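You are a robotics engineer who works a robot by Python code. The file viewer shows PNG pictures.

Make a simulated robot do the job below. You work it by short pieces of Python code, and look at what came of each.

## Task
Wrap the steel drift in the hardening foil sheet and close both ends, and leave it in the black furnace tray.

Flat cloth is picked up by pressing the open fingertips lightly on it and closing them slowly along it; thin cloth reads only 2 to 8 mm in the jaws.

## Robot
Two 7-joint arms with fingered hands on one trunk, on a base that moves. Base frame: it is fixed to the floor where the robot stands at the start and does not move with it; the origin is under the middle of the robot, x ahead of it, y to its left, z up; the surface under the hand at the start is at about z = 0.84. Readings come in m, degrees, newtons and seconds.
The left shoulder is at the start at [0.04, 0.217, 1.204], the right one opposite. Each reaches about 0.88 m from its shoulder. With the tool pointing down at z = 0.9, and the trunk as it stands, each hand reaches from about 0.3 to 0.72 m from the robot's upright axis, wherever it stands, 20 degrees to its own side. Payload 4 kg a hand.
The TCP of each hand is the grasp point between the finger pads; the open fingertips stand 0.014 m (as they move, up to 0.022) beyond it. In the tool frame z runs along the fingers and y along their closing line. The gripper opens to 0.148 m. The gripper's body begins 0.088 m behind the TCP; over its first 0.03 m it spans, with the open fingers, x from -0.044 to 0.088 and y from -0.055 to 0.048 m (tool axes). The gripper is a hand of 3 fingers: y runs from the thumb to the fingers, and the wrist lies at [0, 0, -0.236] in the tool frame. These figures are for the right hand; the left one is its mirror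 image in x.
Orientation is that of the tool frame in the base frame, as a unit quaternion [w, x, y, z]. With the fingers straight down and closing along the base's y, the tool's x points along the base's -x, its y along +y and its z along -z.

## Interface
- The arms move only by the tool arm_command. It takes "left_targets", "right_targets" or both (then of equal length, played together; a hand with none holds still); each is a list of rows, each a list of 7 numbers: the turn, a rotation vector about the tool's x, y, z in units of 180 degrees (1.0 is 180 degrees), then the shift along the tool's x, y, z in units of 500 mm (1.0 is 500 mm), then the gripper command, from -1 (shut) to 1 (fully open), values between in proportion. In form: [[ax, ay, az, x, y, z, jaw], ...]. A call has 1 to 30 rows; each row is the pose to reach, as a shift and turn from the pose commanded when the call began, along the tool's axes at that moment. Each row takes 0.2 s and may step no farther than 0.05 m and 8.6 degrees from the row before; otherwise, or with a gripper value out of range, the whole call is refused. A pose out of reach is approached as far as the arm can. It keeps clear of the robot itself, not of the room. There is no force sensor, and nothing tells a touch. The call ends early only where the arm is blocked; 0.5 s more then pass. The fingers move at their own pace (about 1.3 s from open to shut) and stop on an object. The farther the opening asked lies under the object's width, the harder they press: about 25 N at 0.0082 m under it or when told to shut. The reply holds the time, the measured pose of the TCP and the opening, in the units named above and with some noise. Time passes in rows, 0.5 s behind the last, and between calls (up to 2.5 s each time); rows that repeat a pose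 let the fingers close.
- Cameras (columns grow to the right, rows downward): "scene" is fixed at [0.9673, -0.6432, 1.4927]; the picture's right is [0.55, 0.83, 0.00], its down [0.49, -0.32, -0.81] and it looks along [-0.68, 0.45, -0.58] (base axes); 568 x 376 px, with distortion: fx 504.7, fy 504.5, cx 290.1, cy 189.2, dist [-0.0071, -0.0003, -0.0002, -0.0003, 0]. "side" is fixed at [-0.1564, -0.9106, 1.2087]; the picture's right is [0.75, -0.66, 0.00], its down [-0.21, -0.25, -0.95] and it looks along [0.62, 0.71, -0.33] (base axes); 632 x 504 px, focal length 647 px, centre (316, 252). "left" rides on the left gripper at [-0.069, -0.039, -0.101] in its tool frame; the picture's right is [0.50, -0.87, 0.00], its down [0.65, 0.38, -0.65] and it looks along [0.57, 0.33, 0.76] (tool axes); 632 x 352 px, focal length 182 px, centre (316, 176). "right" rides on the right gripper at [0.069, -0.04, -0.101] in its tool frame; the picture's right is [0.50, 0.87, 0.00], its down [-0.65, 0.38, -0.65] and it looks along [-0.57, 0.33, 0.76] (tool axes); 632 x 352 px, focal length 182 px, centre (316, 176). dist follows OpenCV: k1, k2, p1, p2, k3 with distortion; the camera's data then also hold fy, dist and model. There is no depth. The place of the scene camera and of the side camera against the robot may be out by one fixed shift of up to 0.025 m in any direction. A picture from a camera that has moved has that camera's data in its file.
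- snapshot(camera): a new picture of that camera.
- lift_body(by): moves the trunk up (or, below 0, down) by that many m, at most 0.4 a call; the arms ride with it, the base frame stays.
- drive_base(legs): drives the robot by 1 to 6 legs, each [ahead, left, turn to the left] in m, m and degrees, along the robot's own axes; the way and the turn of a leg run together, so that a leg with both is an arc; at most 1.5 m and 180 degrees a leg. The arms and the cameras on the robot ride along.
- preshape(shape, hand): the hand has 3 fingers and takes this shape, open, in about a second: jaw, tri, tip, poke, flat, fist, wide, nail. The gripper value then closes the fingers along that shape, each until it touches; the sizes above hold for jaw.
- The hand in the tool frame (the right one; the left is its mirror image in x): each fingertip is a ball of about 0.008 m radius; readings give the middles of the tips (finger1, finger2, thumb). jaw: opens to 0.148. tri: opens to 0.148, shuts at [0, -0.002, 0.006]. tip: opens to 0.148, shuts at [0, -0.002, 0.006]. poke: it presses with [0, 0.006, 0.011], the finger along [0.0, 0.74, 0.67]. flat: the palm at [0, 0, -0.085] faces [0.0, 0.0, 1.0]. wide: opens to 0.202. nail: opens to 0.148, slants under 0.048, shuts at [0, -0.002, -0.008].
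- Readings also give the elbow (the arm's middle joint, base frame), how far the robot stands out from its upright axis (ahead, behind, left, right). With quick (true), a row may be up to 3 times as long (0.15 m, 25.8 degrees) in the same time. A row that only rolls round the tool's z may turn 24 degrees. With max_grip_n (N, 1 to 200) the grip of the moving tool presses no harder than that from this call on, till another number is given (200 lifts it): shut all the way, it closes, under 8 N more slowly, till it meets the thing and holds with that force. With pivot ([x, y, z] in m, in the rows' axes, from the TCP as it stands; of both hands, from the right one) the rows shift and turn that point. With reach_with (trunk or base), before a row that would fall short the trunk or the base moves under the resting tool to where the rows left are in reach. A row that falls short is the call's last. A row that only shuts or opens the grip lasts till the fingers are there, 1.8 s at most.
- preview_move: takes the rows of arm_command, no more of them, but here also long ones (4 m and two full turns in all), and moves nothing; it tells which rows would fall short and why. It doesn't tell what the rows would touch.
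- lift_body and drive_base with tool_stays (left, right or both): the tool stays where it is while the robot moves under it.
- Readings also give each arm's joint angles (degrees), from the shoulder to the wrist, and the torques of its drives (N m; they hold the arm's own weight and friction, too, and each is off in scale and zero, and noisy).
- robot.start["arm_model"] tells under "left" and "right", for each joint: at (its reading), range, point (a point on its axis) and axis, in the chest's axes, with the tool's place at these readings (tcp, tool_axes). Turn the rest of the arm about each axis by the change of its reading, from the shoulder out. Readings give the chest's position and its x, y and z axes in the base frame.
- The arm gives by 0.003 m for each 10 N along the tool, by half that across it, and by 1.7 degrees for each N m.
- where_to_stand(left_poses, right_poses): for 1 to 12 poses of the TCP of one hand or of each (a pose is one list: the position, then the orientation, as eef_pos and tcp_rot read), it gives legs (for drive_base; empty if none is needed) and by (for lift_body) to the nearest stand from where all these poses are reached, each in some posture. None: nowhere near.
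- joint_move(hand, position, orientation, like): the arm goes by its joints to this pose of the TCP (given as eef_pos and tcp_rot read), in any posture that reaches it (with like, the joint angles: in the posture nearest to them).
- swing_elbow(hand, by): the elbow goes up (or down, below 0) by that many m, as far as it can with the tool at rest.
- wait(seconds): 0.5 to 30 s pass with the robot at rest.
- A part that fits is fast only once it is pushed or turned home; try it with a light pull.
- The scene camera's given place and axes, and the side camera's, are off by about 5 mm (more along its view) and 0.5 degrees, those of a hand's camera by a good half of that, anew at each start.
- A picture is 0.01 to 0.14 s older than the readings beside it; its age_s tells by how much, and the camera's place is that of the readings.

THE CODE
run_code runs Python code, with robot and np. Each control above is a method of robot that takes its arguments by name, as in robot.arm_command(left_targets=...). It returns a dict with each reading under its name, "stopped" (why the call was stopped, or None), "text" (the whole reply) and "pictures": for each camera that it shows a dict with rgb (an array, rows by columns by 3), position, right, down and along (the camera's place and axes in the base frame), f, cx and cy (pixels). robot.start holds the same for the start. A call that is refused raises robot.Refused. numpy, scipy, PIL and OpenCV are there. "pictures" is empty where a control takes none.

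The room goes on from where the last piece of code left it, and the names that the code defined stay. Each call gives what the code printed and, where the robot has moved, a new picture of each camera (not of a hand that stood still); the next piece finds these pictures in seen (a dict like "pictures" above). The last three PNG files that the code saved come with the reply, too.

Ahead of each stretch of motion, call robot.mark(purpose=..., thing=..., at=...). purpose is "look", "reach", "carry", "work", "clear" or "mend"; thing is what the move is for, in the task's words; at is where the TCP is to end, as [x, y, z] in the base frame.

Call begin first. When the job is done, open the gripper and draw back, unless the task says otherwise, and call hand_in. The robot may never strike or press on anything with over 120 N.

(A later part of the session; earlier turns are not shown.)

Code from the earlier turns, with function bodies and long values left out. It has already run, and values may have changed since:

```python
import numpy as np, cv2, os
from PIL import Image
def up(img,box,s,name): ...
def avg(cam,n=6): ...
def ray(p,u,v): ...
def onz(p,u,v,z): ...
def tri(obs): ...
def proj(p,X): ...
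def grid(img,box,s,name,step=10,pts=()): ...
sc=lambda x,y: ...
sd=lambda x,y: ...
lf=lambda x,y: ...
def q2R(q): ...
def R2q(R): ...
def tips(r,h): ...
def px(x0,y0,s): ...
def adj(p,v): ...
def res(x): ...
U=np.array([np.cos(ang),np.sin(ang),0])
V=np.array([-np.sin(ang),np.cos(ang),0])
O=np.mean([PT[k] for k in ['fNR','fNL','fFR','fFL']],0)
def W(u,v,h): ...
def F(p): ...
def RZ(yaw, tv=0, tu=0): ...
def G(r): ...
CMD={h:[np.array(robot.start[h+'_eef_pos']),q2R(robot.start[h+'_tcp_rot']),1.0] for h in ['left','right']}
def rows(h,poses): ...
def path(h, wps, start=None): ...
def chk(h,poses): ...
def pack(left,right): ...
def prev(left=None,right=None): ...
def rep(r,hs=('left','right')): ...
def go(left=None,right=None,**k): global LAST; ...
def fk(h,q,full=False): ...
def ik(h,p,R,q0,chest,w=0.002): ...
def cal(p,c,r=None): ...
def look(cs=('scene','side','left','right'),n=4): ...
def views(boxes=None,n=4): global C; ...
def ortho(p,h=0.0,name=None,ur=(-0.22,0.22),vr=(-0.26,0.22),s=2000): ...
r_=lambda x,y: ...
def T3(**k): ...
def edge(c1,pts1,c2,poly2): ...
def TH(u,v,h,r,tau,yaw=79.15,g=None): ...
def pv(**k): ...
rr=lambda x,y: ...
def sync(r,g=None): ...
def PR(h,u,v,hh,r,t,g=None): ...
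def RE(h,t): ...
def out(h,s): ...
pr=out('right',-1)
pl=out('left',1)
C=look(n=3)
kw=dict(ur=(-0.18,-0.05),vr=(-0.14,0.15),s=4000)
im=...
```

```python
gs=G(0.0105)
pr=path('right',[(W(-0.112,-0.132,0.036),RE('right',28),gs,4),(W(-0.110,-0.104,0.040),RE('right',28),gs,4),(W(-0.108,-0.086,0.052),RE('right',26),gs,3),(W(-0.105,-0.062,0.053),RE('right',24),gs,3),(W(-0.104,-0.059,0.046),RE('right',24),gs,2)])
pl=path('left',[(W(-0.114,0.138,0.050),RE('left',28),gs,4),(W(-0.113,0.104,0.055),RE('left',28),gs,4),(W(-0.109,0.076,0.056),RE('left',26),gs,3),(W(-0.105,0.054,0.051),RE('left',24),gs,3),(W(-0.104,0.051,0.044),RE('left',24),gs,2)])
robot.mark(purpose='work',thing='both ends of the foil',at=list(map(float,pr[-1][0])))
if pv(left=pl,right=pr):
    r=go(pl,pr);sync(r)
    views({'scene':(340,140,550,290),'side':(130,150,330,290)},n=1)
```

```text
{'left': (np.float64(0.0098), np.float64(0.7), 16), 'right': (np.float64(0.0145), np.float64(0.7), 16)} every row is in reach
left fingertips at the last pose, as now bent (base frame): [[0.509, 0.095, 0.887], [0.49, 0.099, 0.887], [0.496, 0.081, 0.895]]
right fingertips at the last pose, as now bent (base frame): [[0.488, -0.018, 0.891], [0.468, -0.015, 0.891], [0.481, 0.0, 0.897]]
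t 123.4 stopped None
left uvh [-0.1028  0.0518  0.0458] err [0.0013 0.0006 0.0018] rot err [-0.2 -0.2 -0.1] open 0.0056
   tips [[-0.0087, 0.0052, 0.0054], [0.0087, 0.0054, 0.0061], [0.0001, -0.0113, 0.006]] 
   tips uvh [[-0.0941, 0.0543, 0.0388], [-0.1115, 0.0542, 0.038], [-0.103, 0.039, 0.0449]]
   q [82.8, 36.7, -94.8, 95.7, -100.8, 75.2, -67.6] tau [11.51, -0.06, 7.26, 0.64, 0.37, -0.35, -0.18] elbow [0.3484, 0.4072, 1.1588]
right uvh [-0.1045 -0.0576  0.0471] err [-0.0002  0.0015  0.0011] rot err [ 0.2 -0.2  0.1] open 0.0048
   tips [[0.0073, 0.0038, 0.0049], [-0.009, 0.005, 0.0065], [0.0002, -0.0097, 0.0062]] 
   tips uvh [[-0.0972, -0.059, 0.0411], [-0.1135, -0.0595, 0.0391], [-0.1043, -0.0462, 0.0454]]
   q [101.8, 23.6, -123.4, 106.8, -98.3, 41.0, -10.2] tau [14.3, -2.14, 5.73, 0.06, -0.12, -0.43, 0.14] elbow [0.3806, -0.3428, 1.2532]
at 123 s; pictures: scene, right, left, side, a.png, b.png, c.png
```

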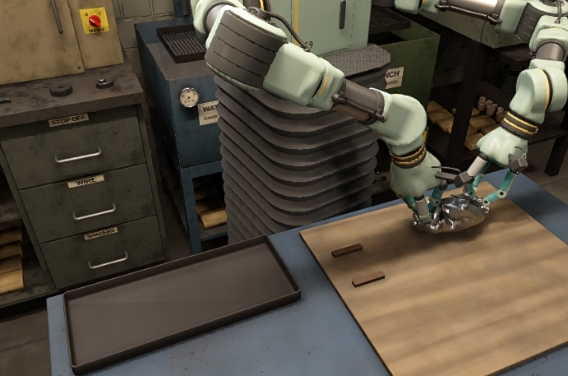

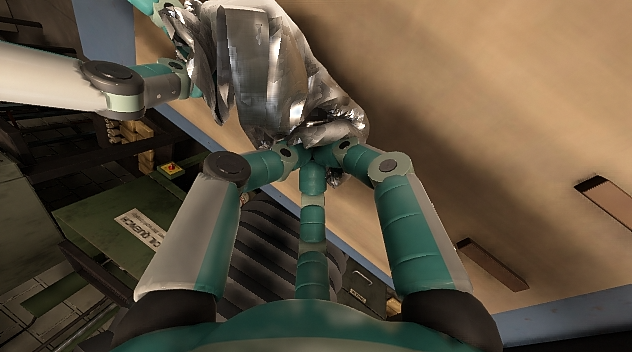

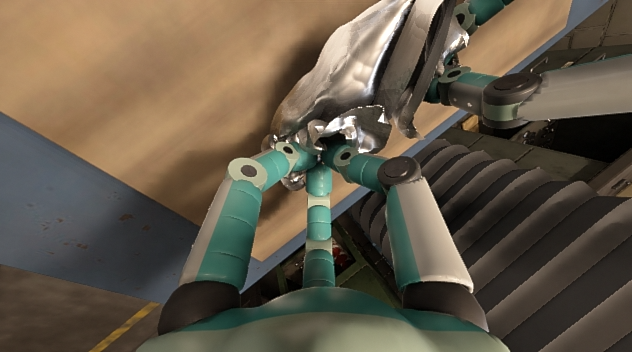

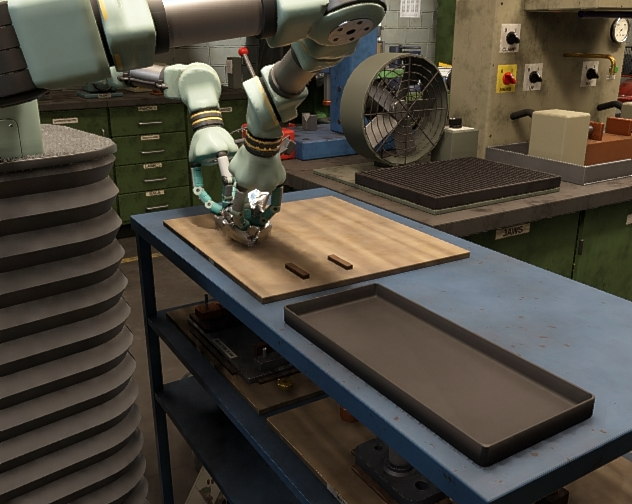

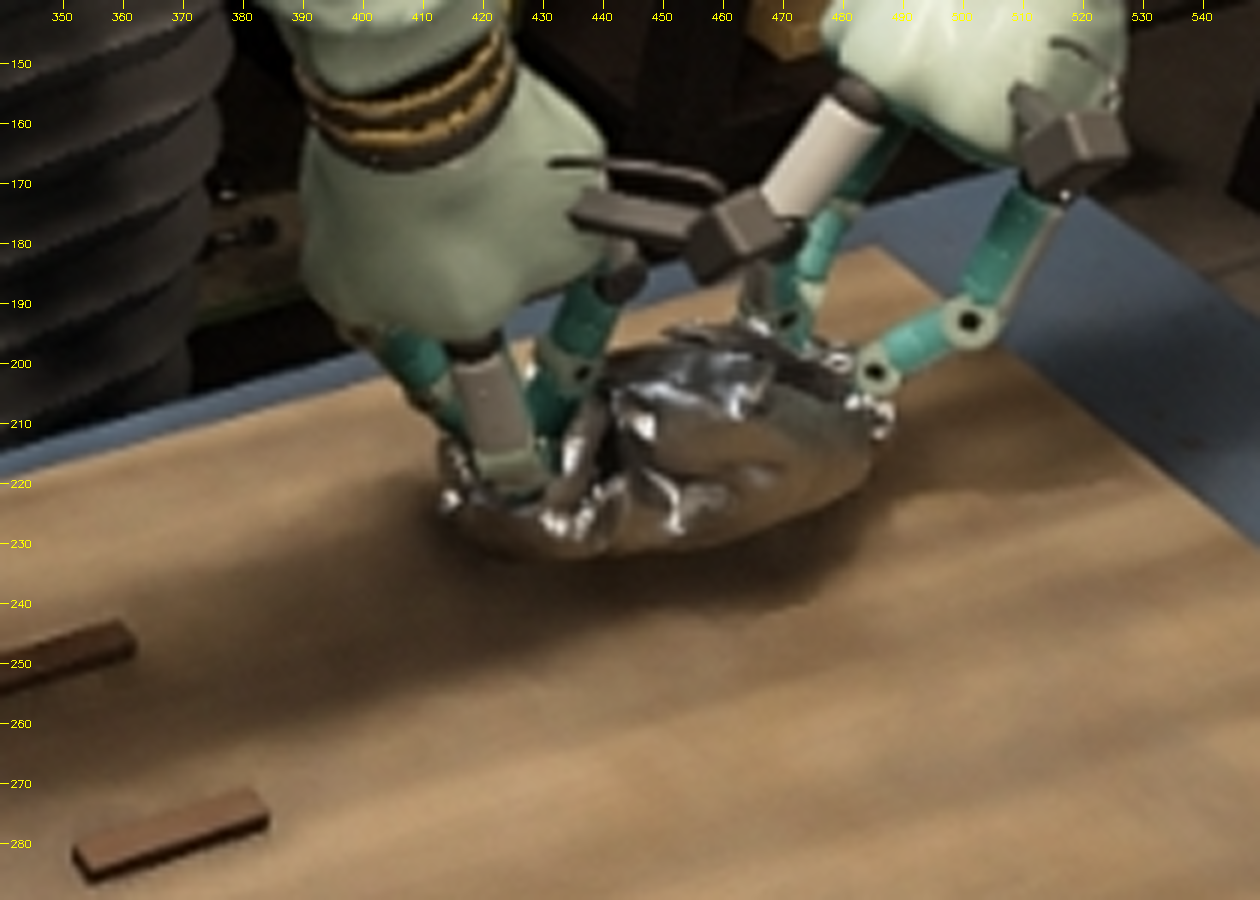

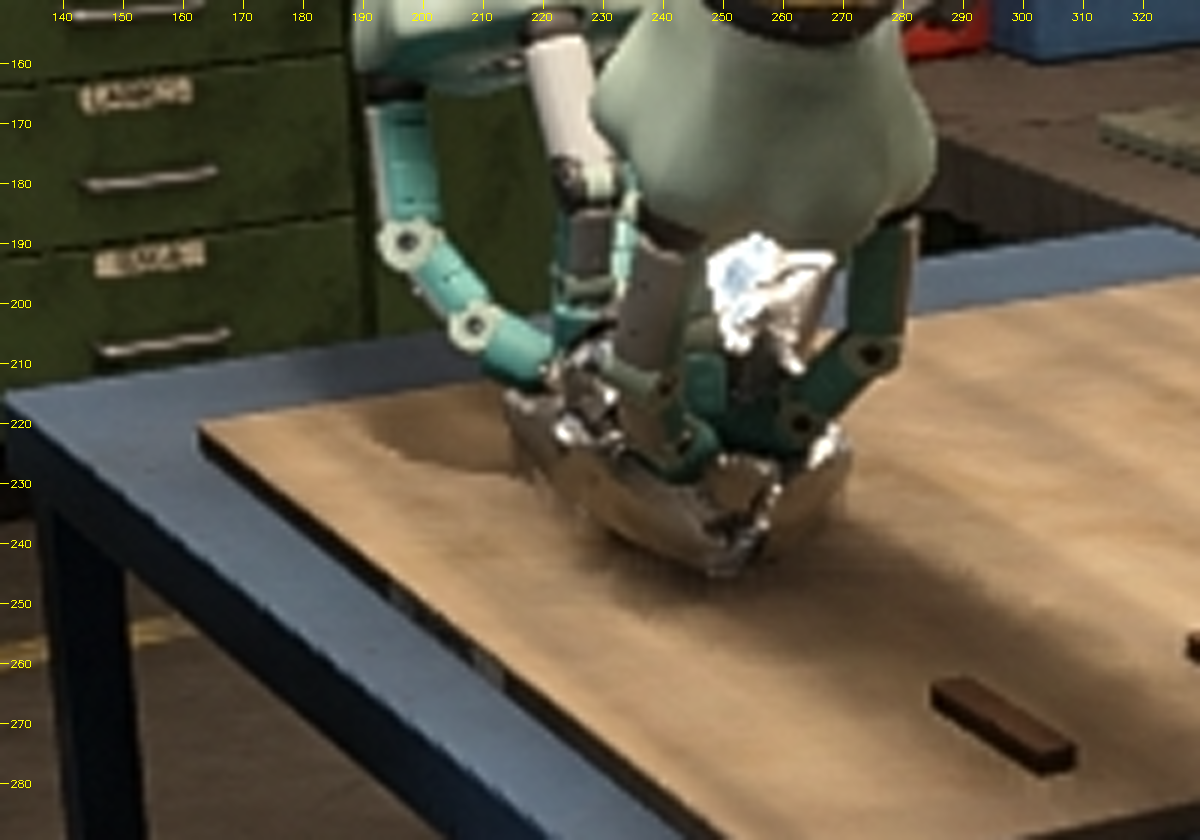

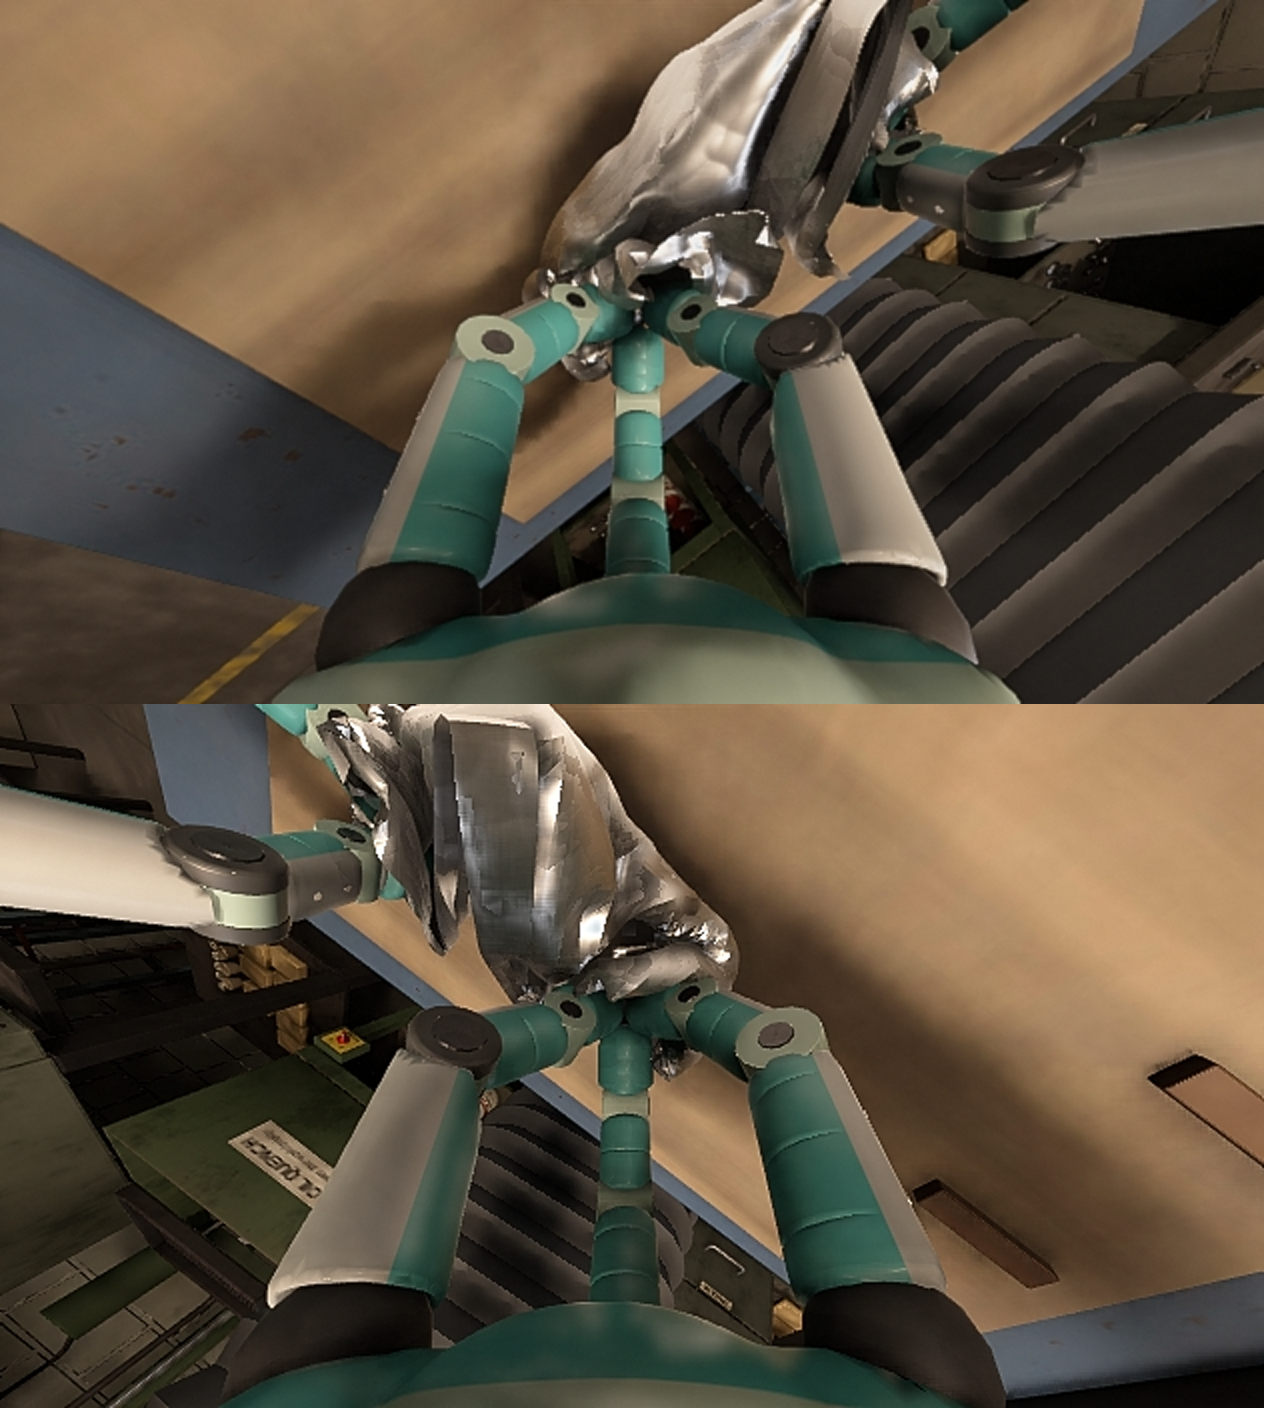

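```python
pr=path('right',[(W(-0.104,-0.068,0.065),RE('right',24),gs,2),(W(-0.098,-0.10,0.115),RE('right',20),gs,4)])
pl=path('left',[(W(-0.104,0.060,0.063),RE('left',24),gs,2),(W(-0.10,0.115,0.11),RE('left',24),gs,4)])
robot.mark(purpose='clear',thing='both ends of the foil',at=list(map(float,pr[-1][0])))
if pv(left=pl,right=pr):
    r=go(pl,pr);sync(r)
    C=look(n=3)
    grid(C['scene']['rgb'],(390,160,520,255),10,'a.png',10)
    grid(C['side']['rgb'],(180,170,300,260),10,'b.png',10)
    im=np.hstack([cv2.resize(C['left']['rgb'][0:200,290:500],None,fx=4.5,fy=4.5,interpolation=cv2.INTER_CUBIC),cv2.resize(C['right']['rgb'][0:200,130:340],None,fx=4.5,fy=4.5,interpolation=cv2.INTER_CUBIC)]);Image.fromarray(im).save('c.png')
```

```text
{'left': (np.float64(0.0227), np.float64(0.0), 6), 'right': (np.float64(0.0172), np.float64(1.0), 6)} every row is in reach
left fingertips at the last pose, as now bent (base frame): [[0.523, 0.157, 0.955], [0.506, 0.16, 0.954], [0.512, 0.144, 0.96]]
right fingertips at the last pose, as now bent (base frame): [[0.484, -0.058, 0.961], [0.467, -0.055, 0.959], [0.479, -0.043, 0.964]]
t 125.3 stopped None
left uvh [-0.1011  0.1166  0.1104] err [-0.0008  0.0018  0.0004] rot err [-0.1 -0.1 -0.2] open 0.0056
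   tips [[-0.0097, 0.0047, 0.0058], [0.009, 0.0059, 0.0058], [0.0001, -0.0113, 0.006]] 
   tips uvh [[-0.0914, 0.1185, 0.1032], [-0.1101, 0.1196, 0.1027], [-0.1012, 0.1038, 0.1095]]
   q [90.0, 43.4, -93.9, 93.6, -95.4, 84.4, -79.2] tau [12.71, 0.37, 8.5, 0.21, 0.28, -0.04, -0.22] elbow [0.324, 0.4475, 1.2017]
right uvh [-0.0977 -0.0971  0.115 ] err [0.0008 0.0028 0.    ] rot err [-0.1  0.   0.1] open 0.0051
   tips [[0.0088, 0.0057, 0.0061], [-0.009, 0.005, 0.0065], [0.0002, -0.0097, 0.0062]] 
   tips uvh [[-0.0889, -0.1004, 0.1073], [-0.1067, -0.0996, 0.1072], [-0.0976, -0.0859, 0.1125]]
   q [111.0, 28.3, -121.9, 109.8, -89.7, 51.7, -20.7] tau [15.78, -2.28, 6.36, -1.03, 0.04, -0.18, 0.03] elbow [0.357, -0.3662, 1.3064]
at 125 s; pictures: scene, right, left, side, a.png, b.png, c.png
```

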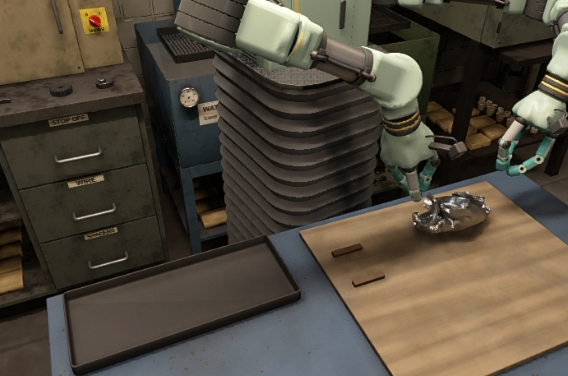

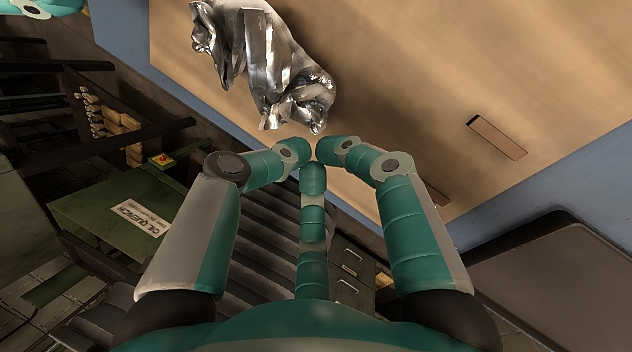

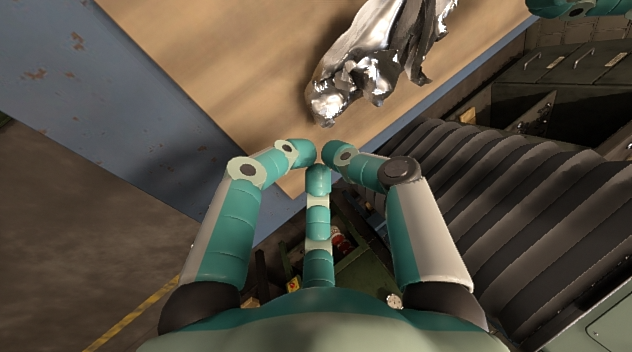

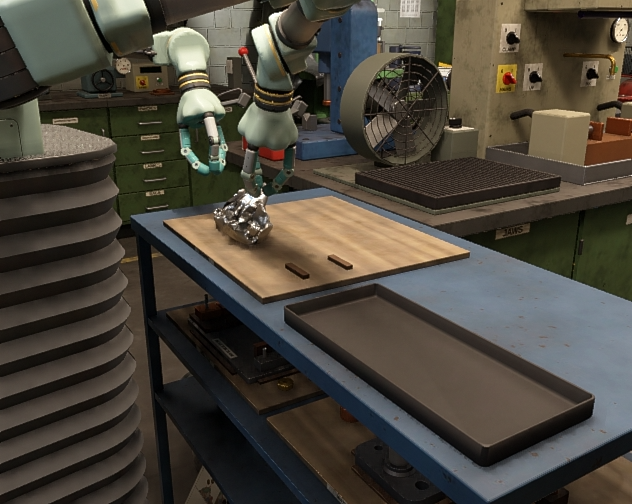

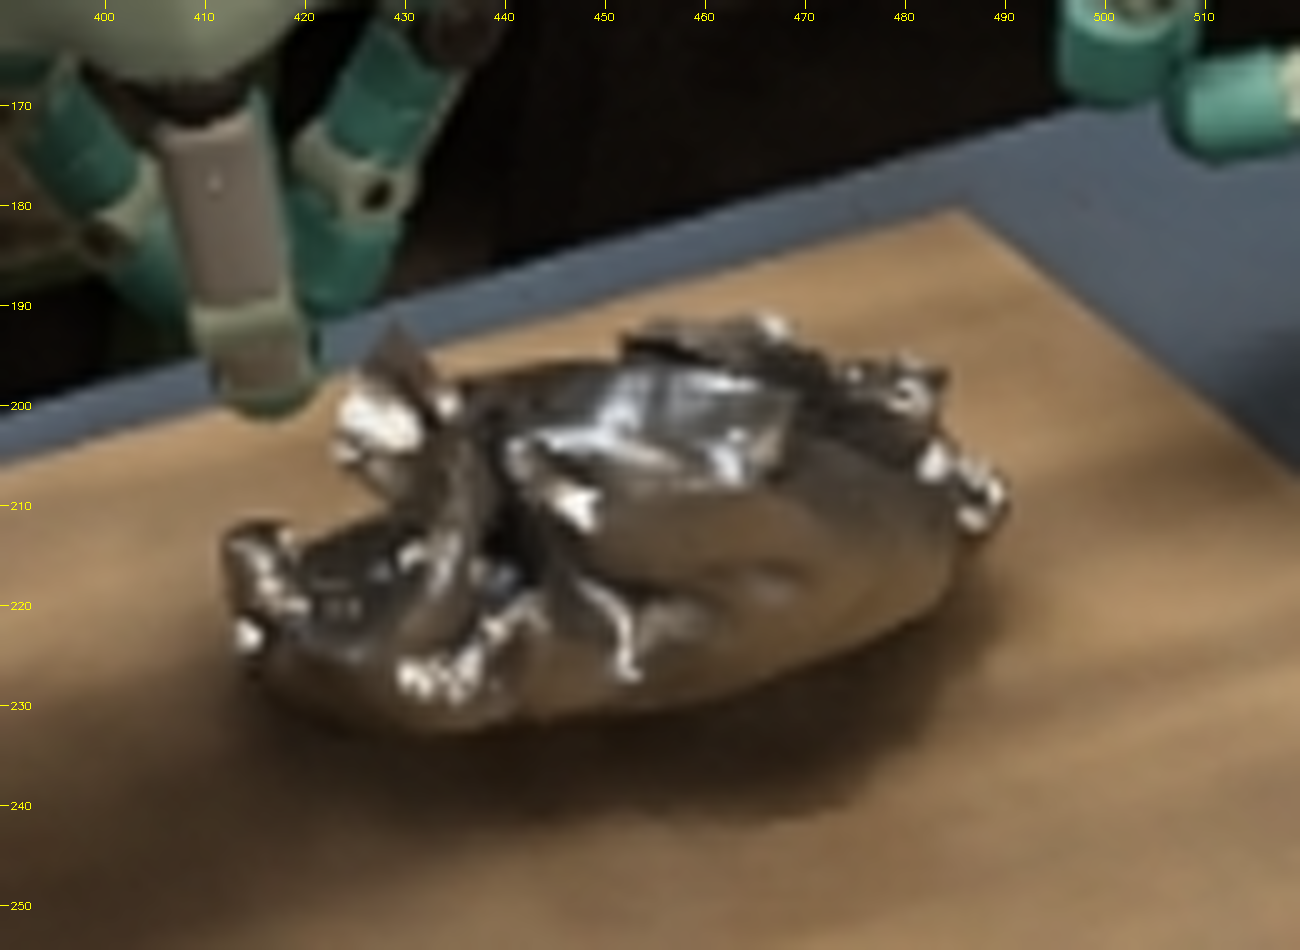

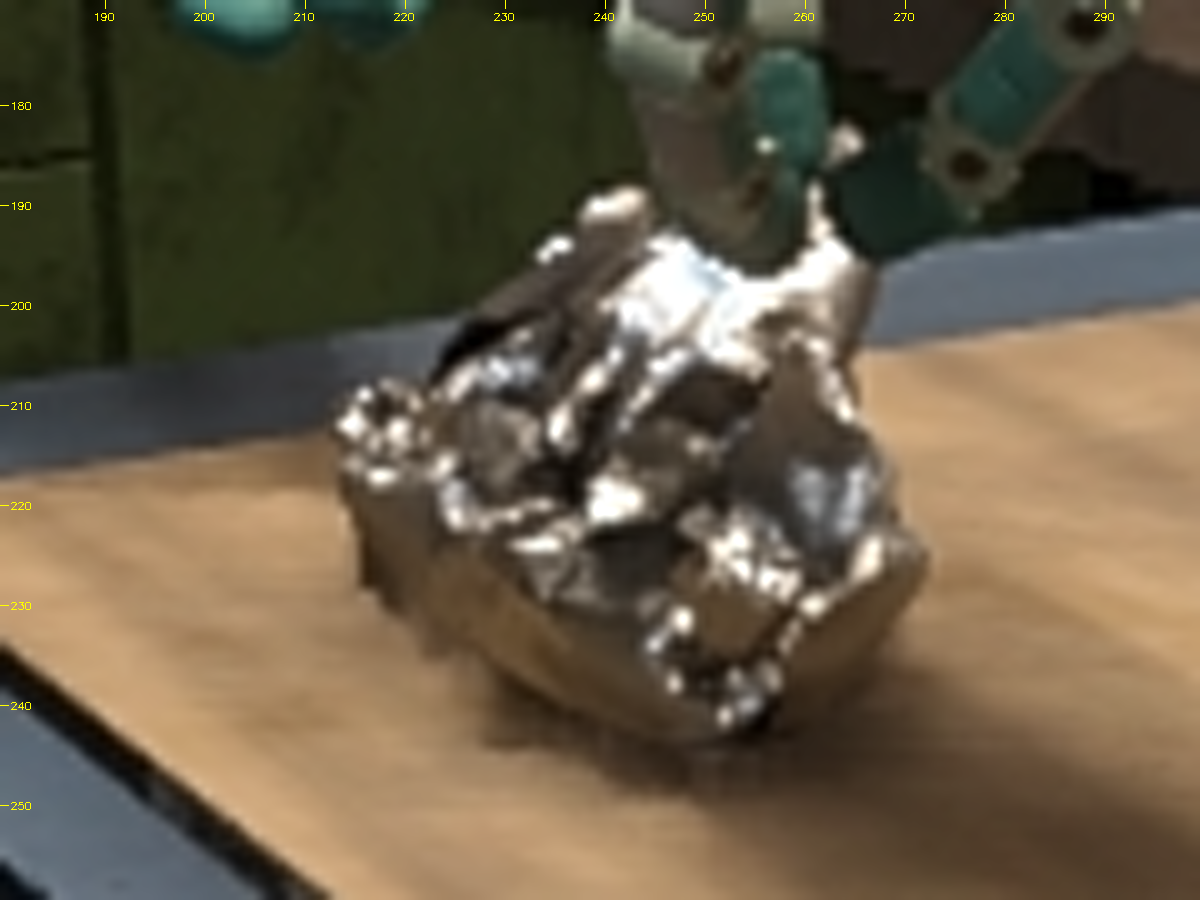

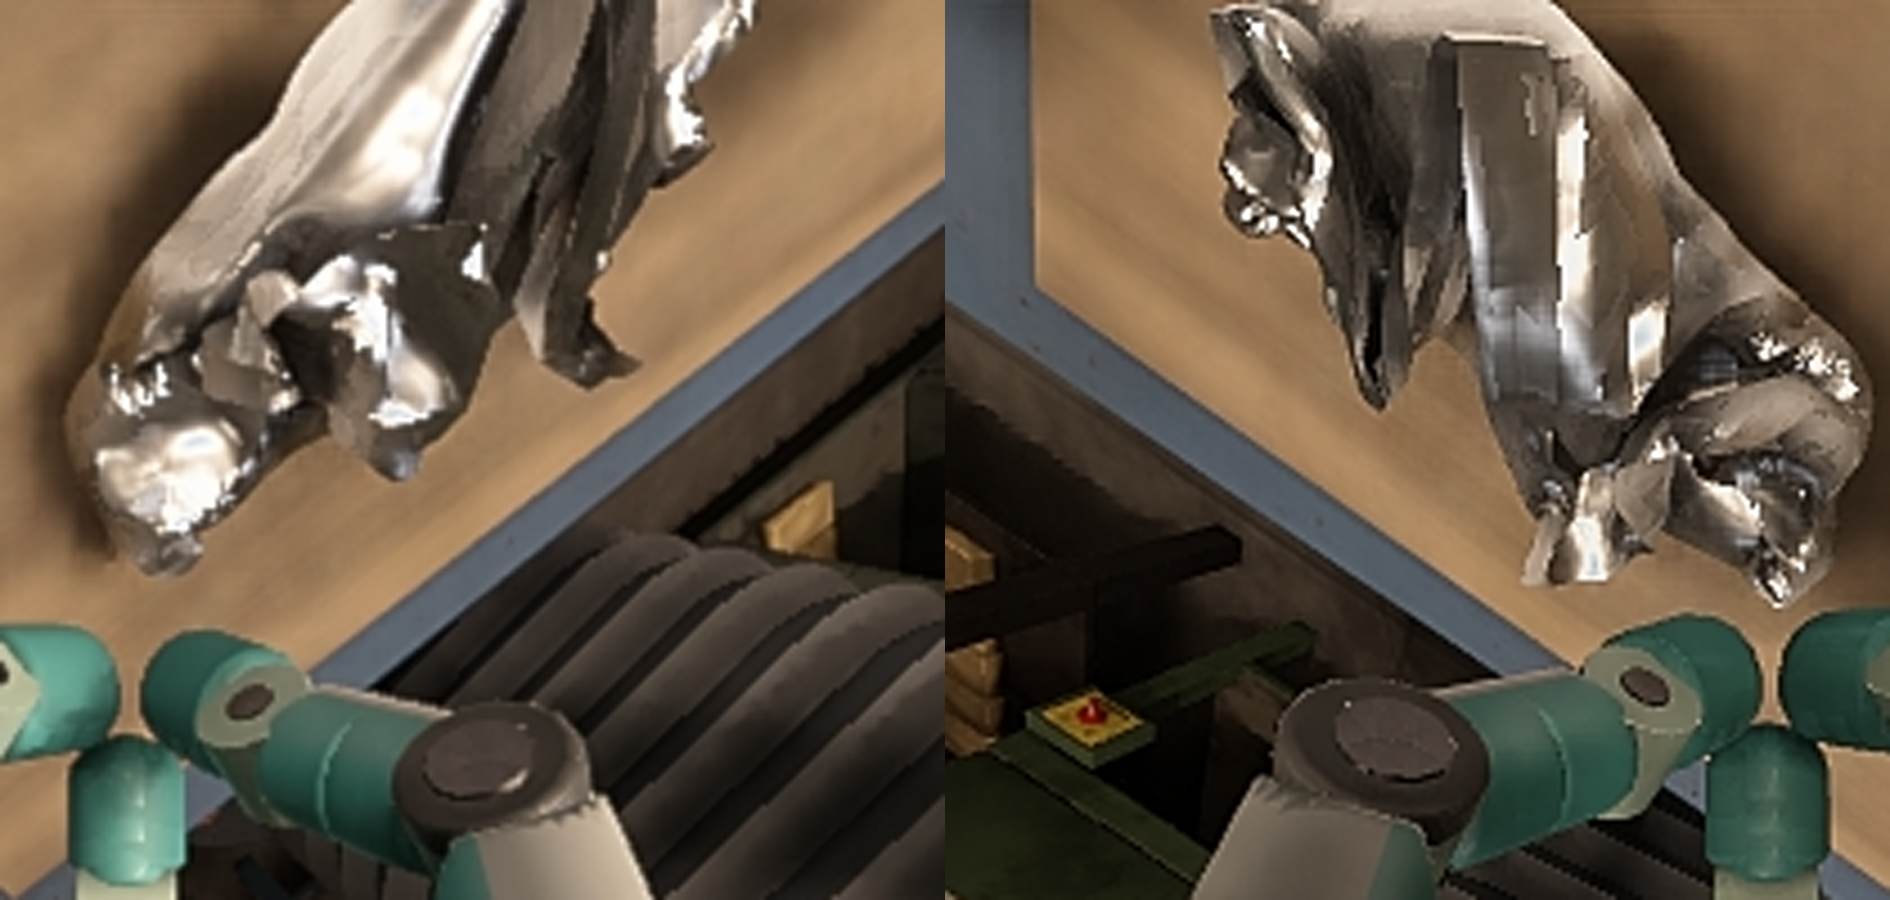

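```python
C=look(n=2)
import inspect
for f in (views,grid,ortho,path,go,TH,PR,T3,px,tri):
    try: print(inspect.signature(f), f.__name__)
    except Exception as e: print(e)
for h in ('left','right'):
    print(h, F(CMD[h][0]), CMD[h][2])
for c in C: print(c, C[c]['rgb'].shape)
p=W(-0.1,0,0.03)
for c in C: print(c, proj(C[c],p))
from PIL import Image
Image.fromarray(C['scene']['rgb']).save('a.png')
Image.fromarray(C['side']['rgb']).save('b.png')
Image.fromarray(np.vstack([C['left']['rgb'],C['right']['rgb']])).save('c.png')
```

```text
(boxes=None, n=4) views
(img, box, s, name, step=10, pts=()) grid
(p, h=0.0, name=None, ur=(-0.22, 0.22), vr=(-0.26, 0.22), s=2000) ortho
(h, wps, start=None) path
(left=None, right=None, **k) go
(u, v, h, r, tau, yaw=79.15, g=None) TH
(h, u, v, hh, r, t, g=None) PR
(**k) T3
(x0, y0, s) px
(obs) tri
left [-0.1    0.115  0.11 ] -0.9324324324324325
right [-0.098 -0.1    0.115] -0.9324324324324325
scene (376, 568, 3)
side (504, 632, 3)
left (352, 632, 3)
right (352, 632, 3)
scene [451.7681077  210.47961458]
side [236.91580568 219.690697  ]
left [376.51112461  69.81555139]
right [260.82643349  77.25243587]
at 125 s; pictures: a.png, b.png, c.png
```

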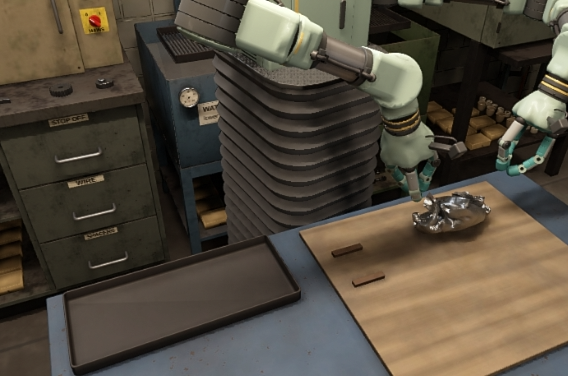

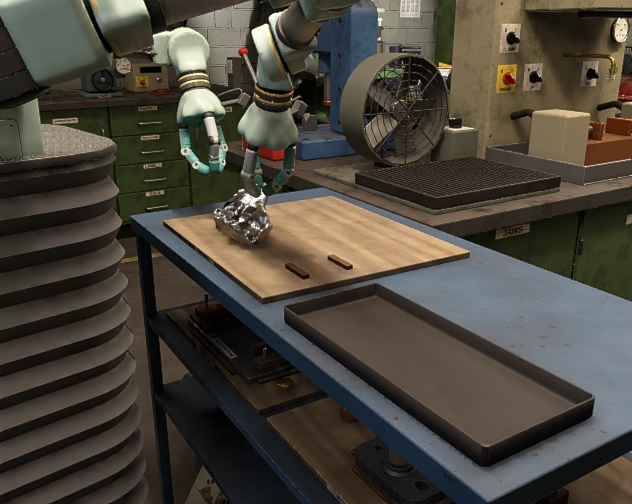

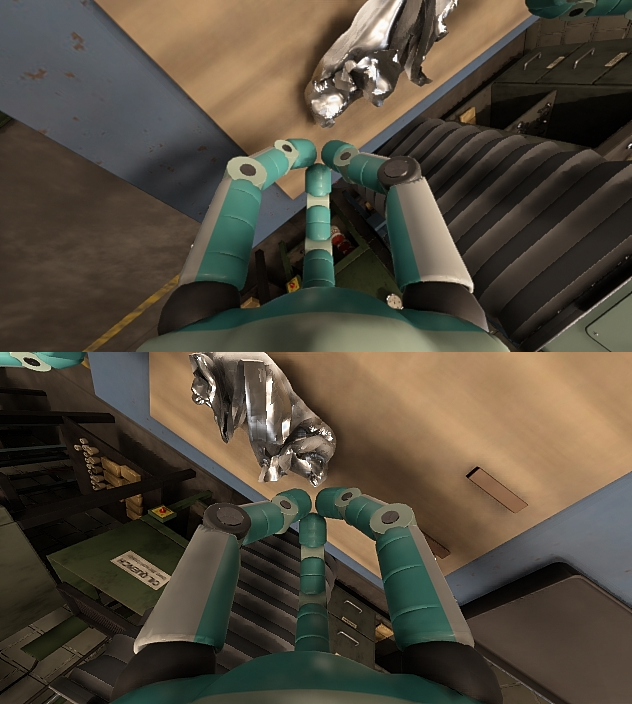

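```python
C=look(n=4)
def marks():
    return [W(-0.1,v,h) for v in (-0.075,0,0.075) for h in (0.032,)]
import inspect
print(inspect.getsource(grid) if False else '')
grid(C['scene']['rgb'],(400,170,510,250),9,'a.png',10)
grid(C['side']['rgb'],(195,175,295,260),9,'b.png',10)
a=Image.fromarray(C['left']['rgb']).crop((280,0,480,140)).resize((1000,700),Image.LANCZOS)
b=Image.fromarray(C['right']['rgb']).crop((160,0,360,140)).resize((1000,700),Image.LANCZOS)
im=Image.new('RGB',(1000,1400)); im.paste(a,(0,0)); im.paste(b,(0,700)); im.save('c.png')
for c in C: print(c, F(np.array(C[c]['position'])) if 'position' in C[c] else C[c].keys())
```

```text
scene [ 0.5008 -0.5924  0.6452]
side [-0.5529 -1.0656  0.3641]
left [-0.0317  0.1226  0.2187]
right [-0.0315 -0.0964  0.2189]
at 125 s; pictures: a.png, b.png, c.png
```

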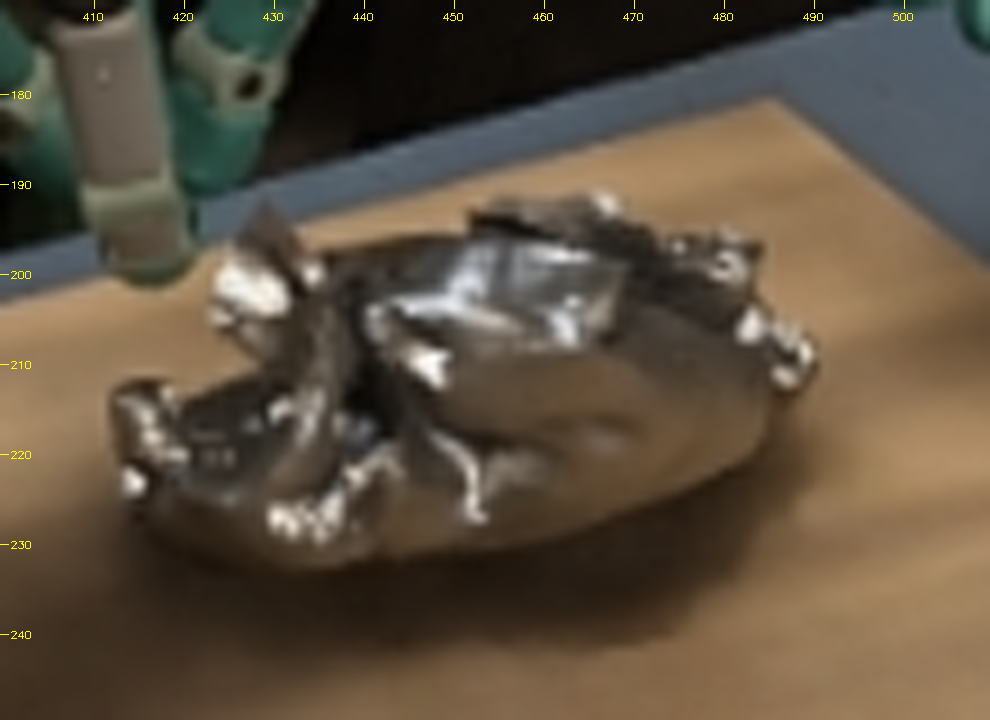

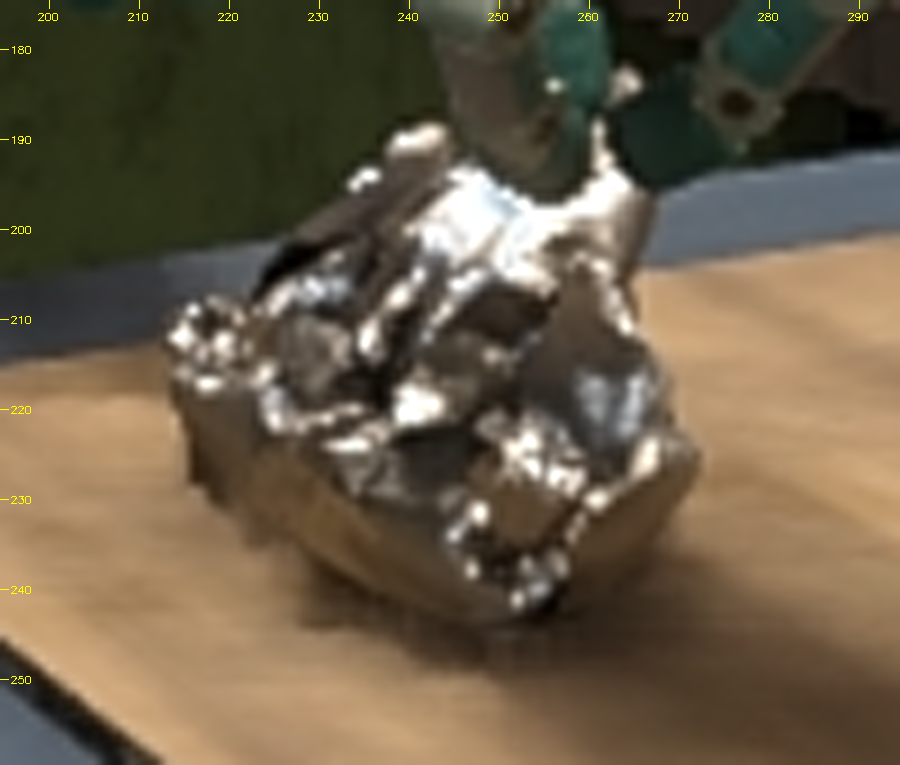

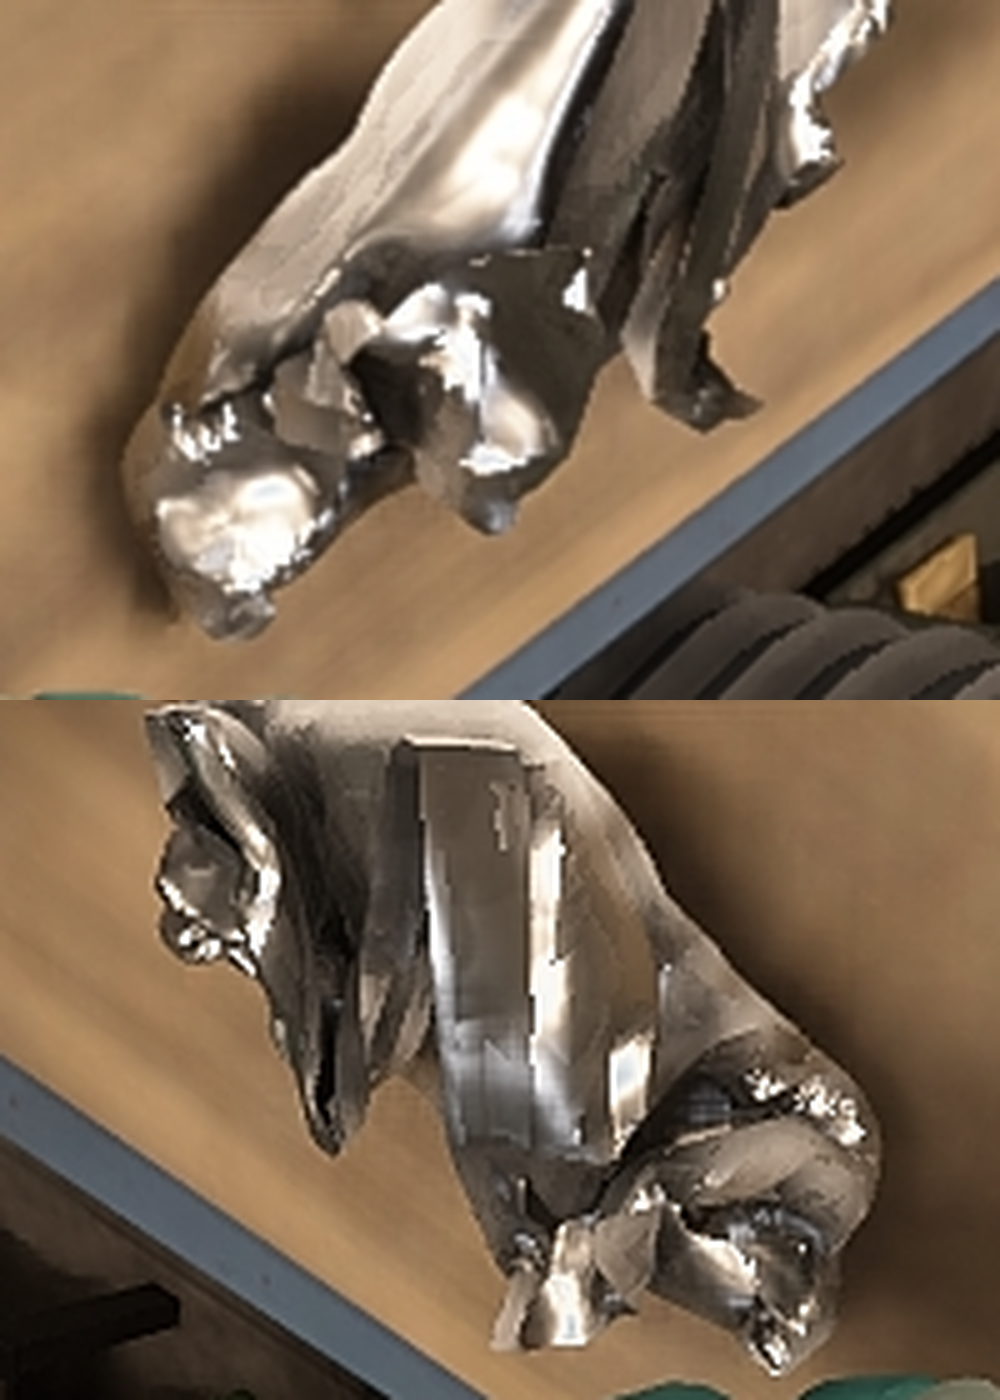

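```python
import cv2
from PIL import ImageDraw
def poly_mask(shape,pts,x0,y0,s,up=4):
    im=Image.new('L',(shape[1]*up,shape[0]*up),0)
    ImageDraw.Draw(im).polygon([((x0+x/s)*up,(y0+y/s)*up) for x,y in pts],fill=255)
    return np.array(im)>0
sil={}
sil['scene']=poly_mask((376,568),[(110,385),(170,378),(185,392),(262,372),(210,320),(215,262),(268,198),(305,250),(470,232),(470,205),(600,192),(660,232),(762,238),(760,300),(818,350),(815,380),(775,405),(760,450),(700,485),(540,535),(380,560),(300,570),(200,555),(125,500)],400,170,9)
sil['side']=poly_mask((504,632),[(165,320),(200,295),(255,295),(265,260),(350,170),(385,135),(445,122),(460,165),(550,195),(595,115),(640,65),(615,165),(655,200),(645,290),(665,420),(700,450),(690,490),(640,560),(560,605),(510,625),(420,600),(300,545),(195,480),(180,400)],195,175,9)
sil['left']=poly_mask((352,632),[(445,0),(385,55),(350,130),(225,270),(160,400),(120,465),(135,530),(190,625),(240,642),(275,620),(285,590),(350,520),(410,475),(480,535),(515,520),(575,450),(600,365),(620,350),(650,405),(705,432),(765,408),(710,345),(730,290),(770,212),(842,165),(825,100),(890,25),(888,0)],280,0,5)
sil['right']=poly_mask((352,632),[(145,0),(150,60),(170,125),(155,180),(165,245),(195,265),(235,265),(265,290),(290,400),(335,457),(365,400),(400,378),(435,405),(465,495),(508,565),(490,650),(585,648),(635,615),(640,595),(775,675),(835,620),(835,550),(882,480),(875,420),(780,300),(680,230),(640,130),(530,0)],160,0,5)
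us=np.arange(-0.18,-0.02,0.002); vs=np.arange(-0.13,0.13,0.002); hs=np.arange(0.001,0.13,0.002)
UU,VV,HH=np.meshgrid(us,vs,hs,indexing='ij')
P=O+UU[...,None]*U+VV[...,None]*V+HH[...,None]*np.array([0,0,1.])
Pf=P.reshape(-1,3)
def projN(c,Pf):
    d=Pf-np.array(c['position']); x=d@np.array(c['right']); y=d@np.array(c['down']); z=d@np.array(c['along'])
    return c['cx']+c['f']*x/z, c['cy']+c['f']*y/z
for c in C: print(c, proj(C[c],W(-0.1,0,0.03)), projN(C[c],W(-0.1,0,0.03)[None]))
occ=np.ones(len(Pf),bool)
for c in sil:
    x,y=projN(C[c],Pf)
    m=cv2.dilate(sil[c].astype(np.uint8),np.ones((7,7),np.uint8))>0
    xi=((x+0.5)*4).astype(int); yi=((y+0.5)*4).astype(int)
    ins=(xi>=0)&(xi<m.shape[1])&(yi>=0)&(yi<m.shape[0])
    ok=np.ones(len(Pf),bool); ok[ins]=m[yi[ins],xi[ins]]
    occ&=ok
occ=occ.reshape(UU.shape)
vlist=[-0.09,-0.07,-0.05,-0.03,-0.01,0.01,0.03,0.05,0.07,0.09]
S=5
im=Image.new('RGB',(len(us)*S//2*5+50,len(hs)*S//2*2+60),'white')
tiles=[]
for v in vlist:
    j=np.argmin(abs(vs-v)); t=(255-occ[:,j,::-1].T*160).astype(np.uint8)
    t=Image.fromarray(t).resize((len(us)*4,len(hs)*4),Image.NEAREST).convert('RGB'); d=ImageDraw.Draw(t)
    for u in np.arange(-0.18,-0.02,0.02):
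        x=(u+0.18)*2000; d.line([(x,0),(x,260)],fill=(200,200,255)); d.text((x+1,0),'%d'%round(u*100),fill='blue')
    for h in np.arange(0,0.13,0.02):
        y=260-h*2000; d.line([(0,y),(320,y)],fill=(200,200,255)); d.text((0,y-10),'%d'%round(h*100),fill='blue')
    d.ellipse([160-29,260-32-29,160+29,260-32+29],outline='red'); d.text((250,20),'v=%.2f'%v,fill='red')
    tiles.append(t)
im=Image.new('RGB',(325*4,265*3),'black')
for i,t in enumerate(tiles): im.paste(t,((i%4)*325,(i//4)*265))
im.save('a.png')
```

```text
scene [451.7681077  210.47961458] (array([451.93855102]), array([210.51897576]))
side [236.91580568 219.690697  ] (array([236.91580568]), array([219.690697]))
left [376.51112461  69.81555139] (array([376.51112461]), array([69.81555139]))
right [260.82643349  77.25243587] (array([260.82643349]), array([77.25243587]))
at 125 s; pictures: a.png
```

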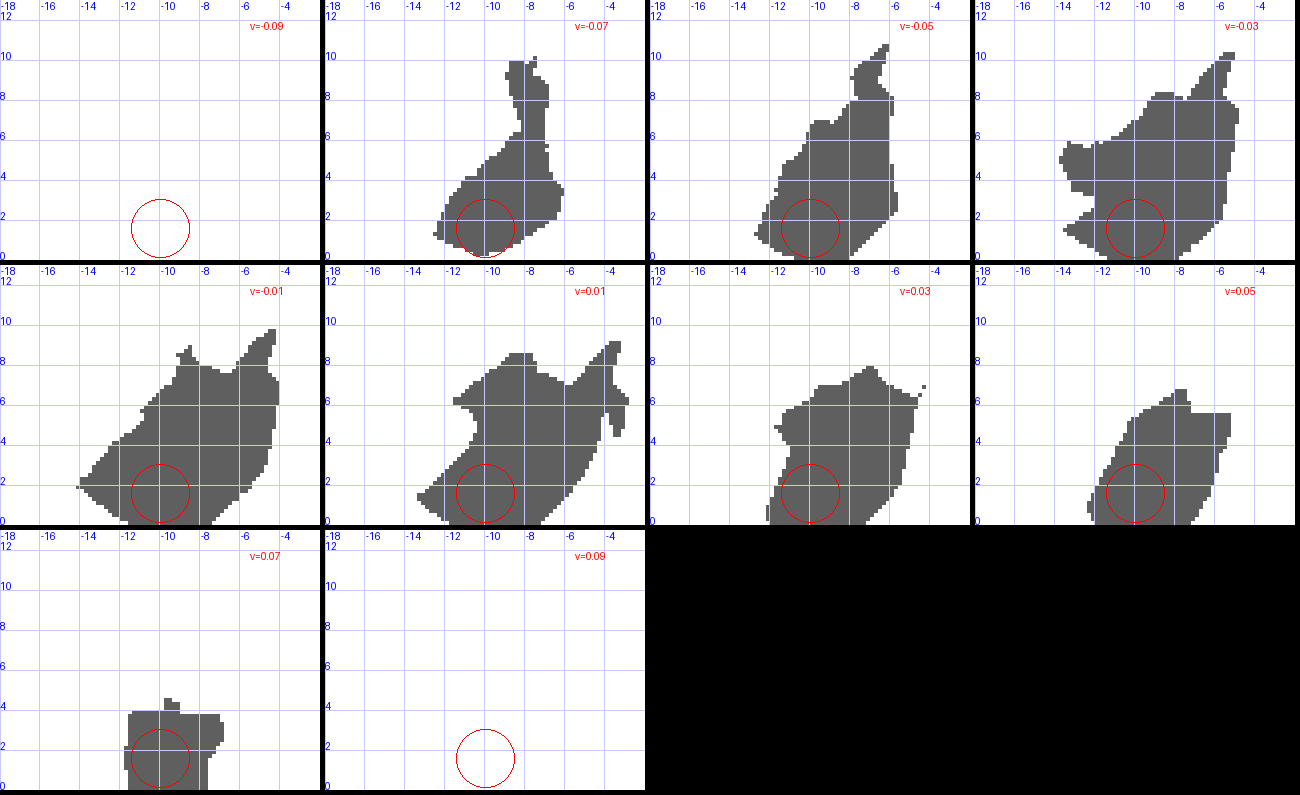

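```python
s_=px(400,170,9); d_=px(195,175,9); l_=px(280,0,5); r_=px(160,-140,5)
for k in [dict(scene=(268,198),side=(640,65)),dict(scene=(268,198),side=(595,115)),dict(scene=(268,198),right=(495,1345)),dict(scene=(268,198),right=(585,1345)),dict(scene=(215,320),right=(585,1345)),dict(scene=(215,262),right=(585,1345)),
          dict(scene=(112,385),right=(775,1372)),dict(scene=(135,485),right=(835,1310)),
          dict(scene=(762,240),left=(495,530)),dict(scene=(815,365),left=(240,640)),dict(scene=(470,210),left=(580,255)),dict(scene=(605,195),left=(765,408)),dict(side=(440,125),left=(765,408)),dict(side=(440,125),right=(335,1155)),
          dict(left=(870,20),right=(160,715)),dict(left=(840,165),right=(150,710))]:
    try: print(k, T3(**k))
    except Exception as e: print(k,e)
t=(255-occ.any(0)[:,::-1].T*160).astype(np.uint8)
t=Image.fromarray(t).resize((len(vs)*8,len(hs)*8),Image.NEAREST).convert('RGB'); d=ImageDraw.Draw(t)
for v in np.arange(-0.12,0.13,0.02):
    x=(v+0.13)*4000; d.line([(x,0),(x,520)],fill=(200,200,255)); d.text((x+1,0),'%d'%round(v*100),fill='blue')
for h in np.arange(0,0.13,0.02):
    y=520-h*4000; d.line([(0,y),(1040,y)],fill=(200,200,255)); d.text((0,y-10),'%d'%round(h*100),fill='blue')
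t.save('a.png')
```

```text
{'scene': (268, 198), 'side': (640, 65)} (array([-0.0789, -0.0836,  0.1146]), [0.0009, 0.0009])
{'scene': (268, 198), 'side': (595, 115)} (array([-0.0865, -0.077 ,  0.1058]), [0.0007, 0.0007])
{'scene': (268, 198), 'right': (495, 1345)} (array([-0.1362, -0.031 ,  0.0594]), [0.0019, 0.0019])
{'scene': (268, 198), 'right': (585, 1345)} (array([-0.1092, -0.0553,  0.0845]), [0.0014, 0.0014])
{'scene': (215, 320), 'right': (585, 1345)} (array([-0.1428, -0.0355,  0.0232]), [0.0001, 0.0001])
{'scene': (215, 262), 'right': (585, 1345)} (array([-0.131 , -0.045 ,  0.0487]), [0.0031, 0.0031])
{'scene': (112, 385), 'right': (775, 1372)} (array([-0.1157, -0.0804,  0.0365]), [0.0025, 0.0025])
{'scene': (135, 485), 'right': (835, 1310)} (array([-0.1014, -0.0824,  0.021 ]), [0.0015, 0.0015])
{'scene': (762, 240), 'left': (495, 530)} (array([-0.0916,  0.0475,  0.0755]), [0.0173, 0.0173])
{'scene': (815, 365), 'left': (240, 640)} (array([-0.1027,  0.0829,  0.0221]), [0.0184, 0.0184])
{'scene': (470, 210), 'left': (580, 255)} (array([-0.0936, -0.0048,  0.0681]), [0.0109, 0.0109])
{'scene': (605, 195), 'left': (765, 408)} (array([-0.0963,  0.0087,  0.0936]), [0.0149, 0.0149])
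{'side': (440, 125), 'left': (765, 408)} (array([-0.1018, -0.0076,  0.0925]), [0.013, 0.013])
{'side': (440, 125), 'right': (335, 1155)} (array([-0.0955, -0.0159,  0.095 ]), [0.0049, 0.0049])
{'left': (870, 20), 'right': (160, 715)} (array([-0.0612,  0.0023,  0.1185]), [0.0035, 0.0035])
{'left': (840, 165), 'right': (150, 710)} (array([-0.0675,  0.0077,  0.1168]), [0.009, 0.009])
at 125 s; pictures: a.png
```

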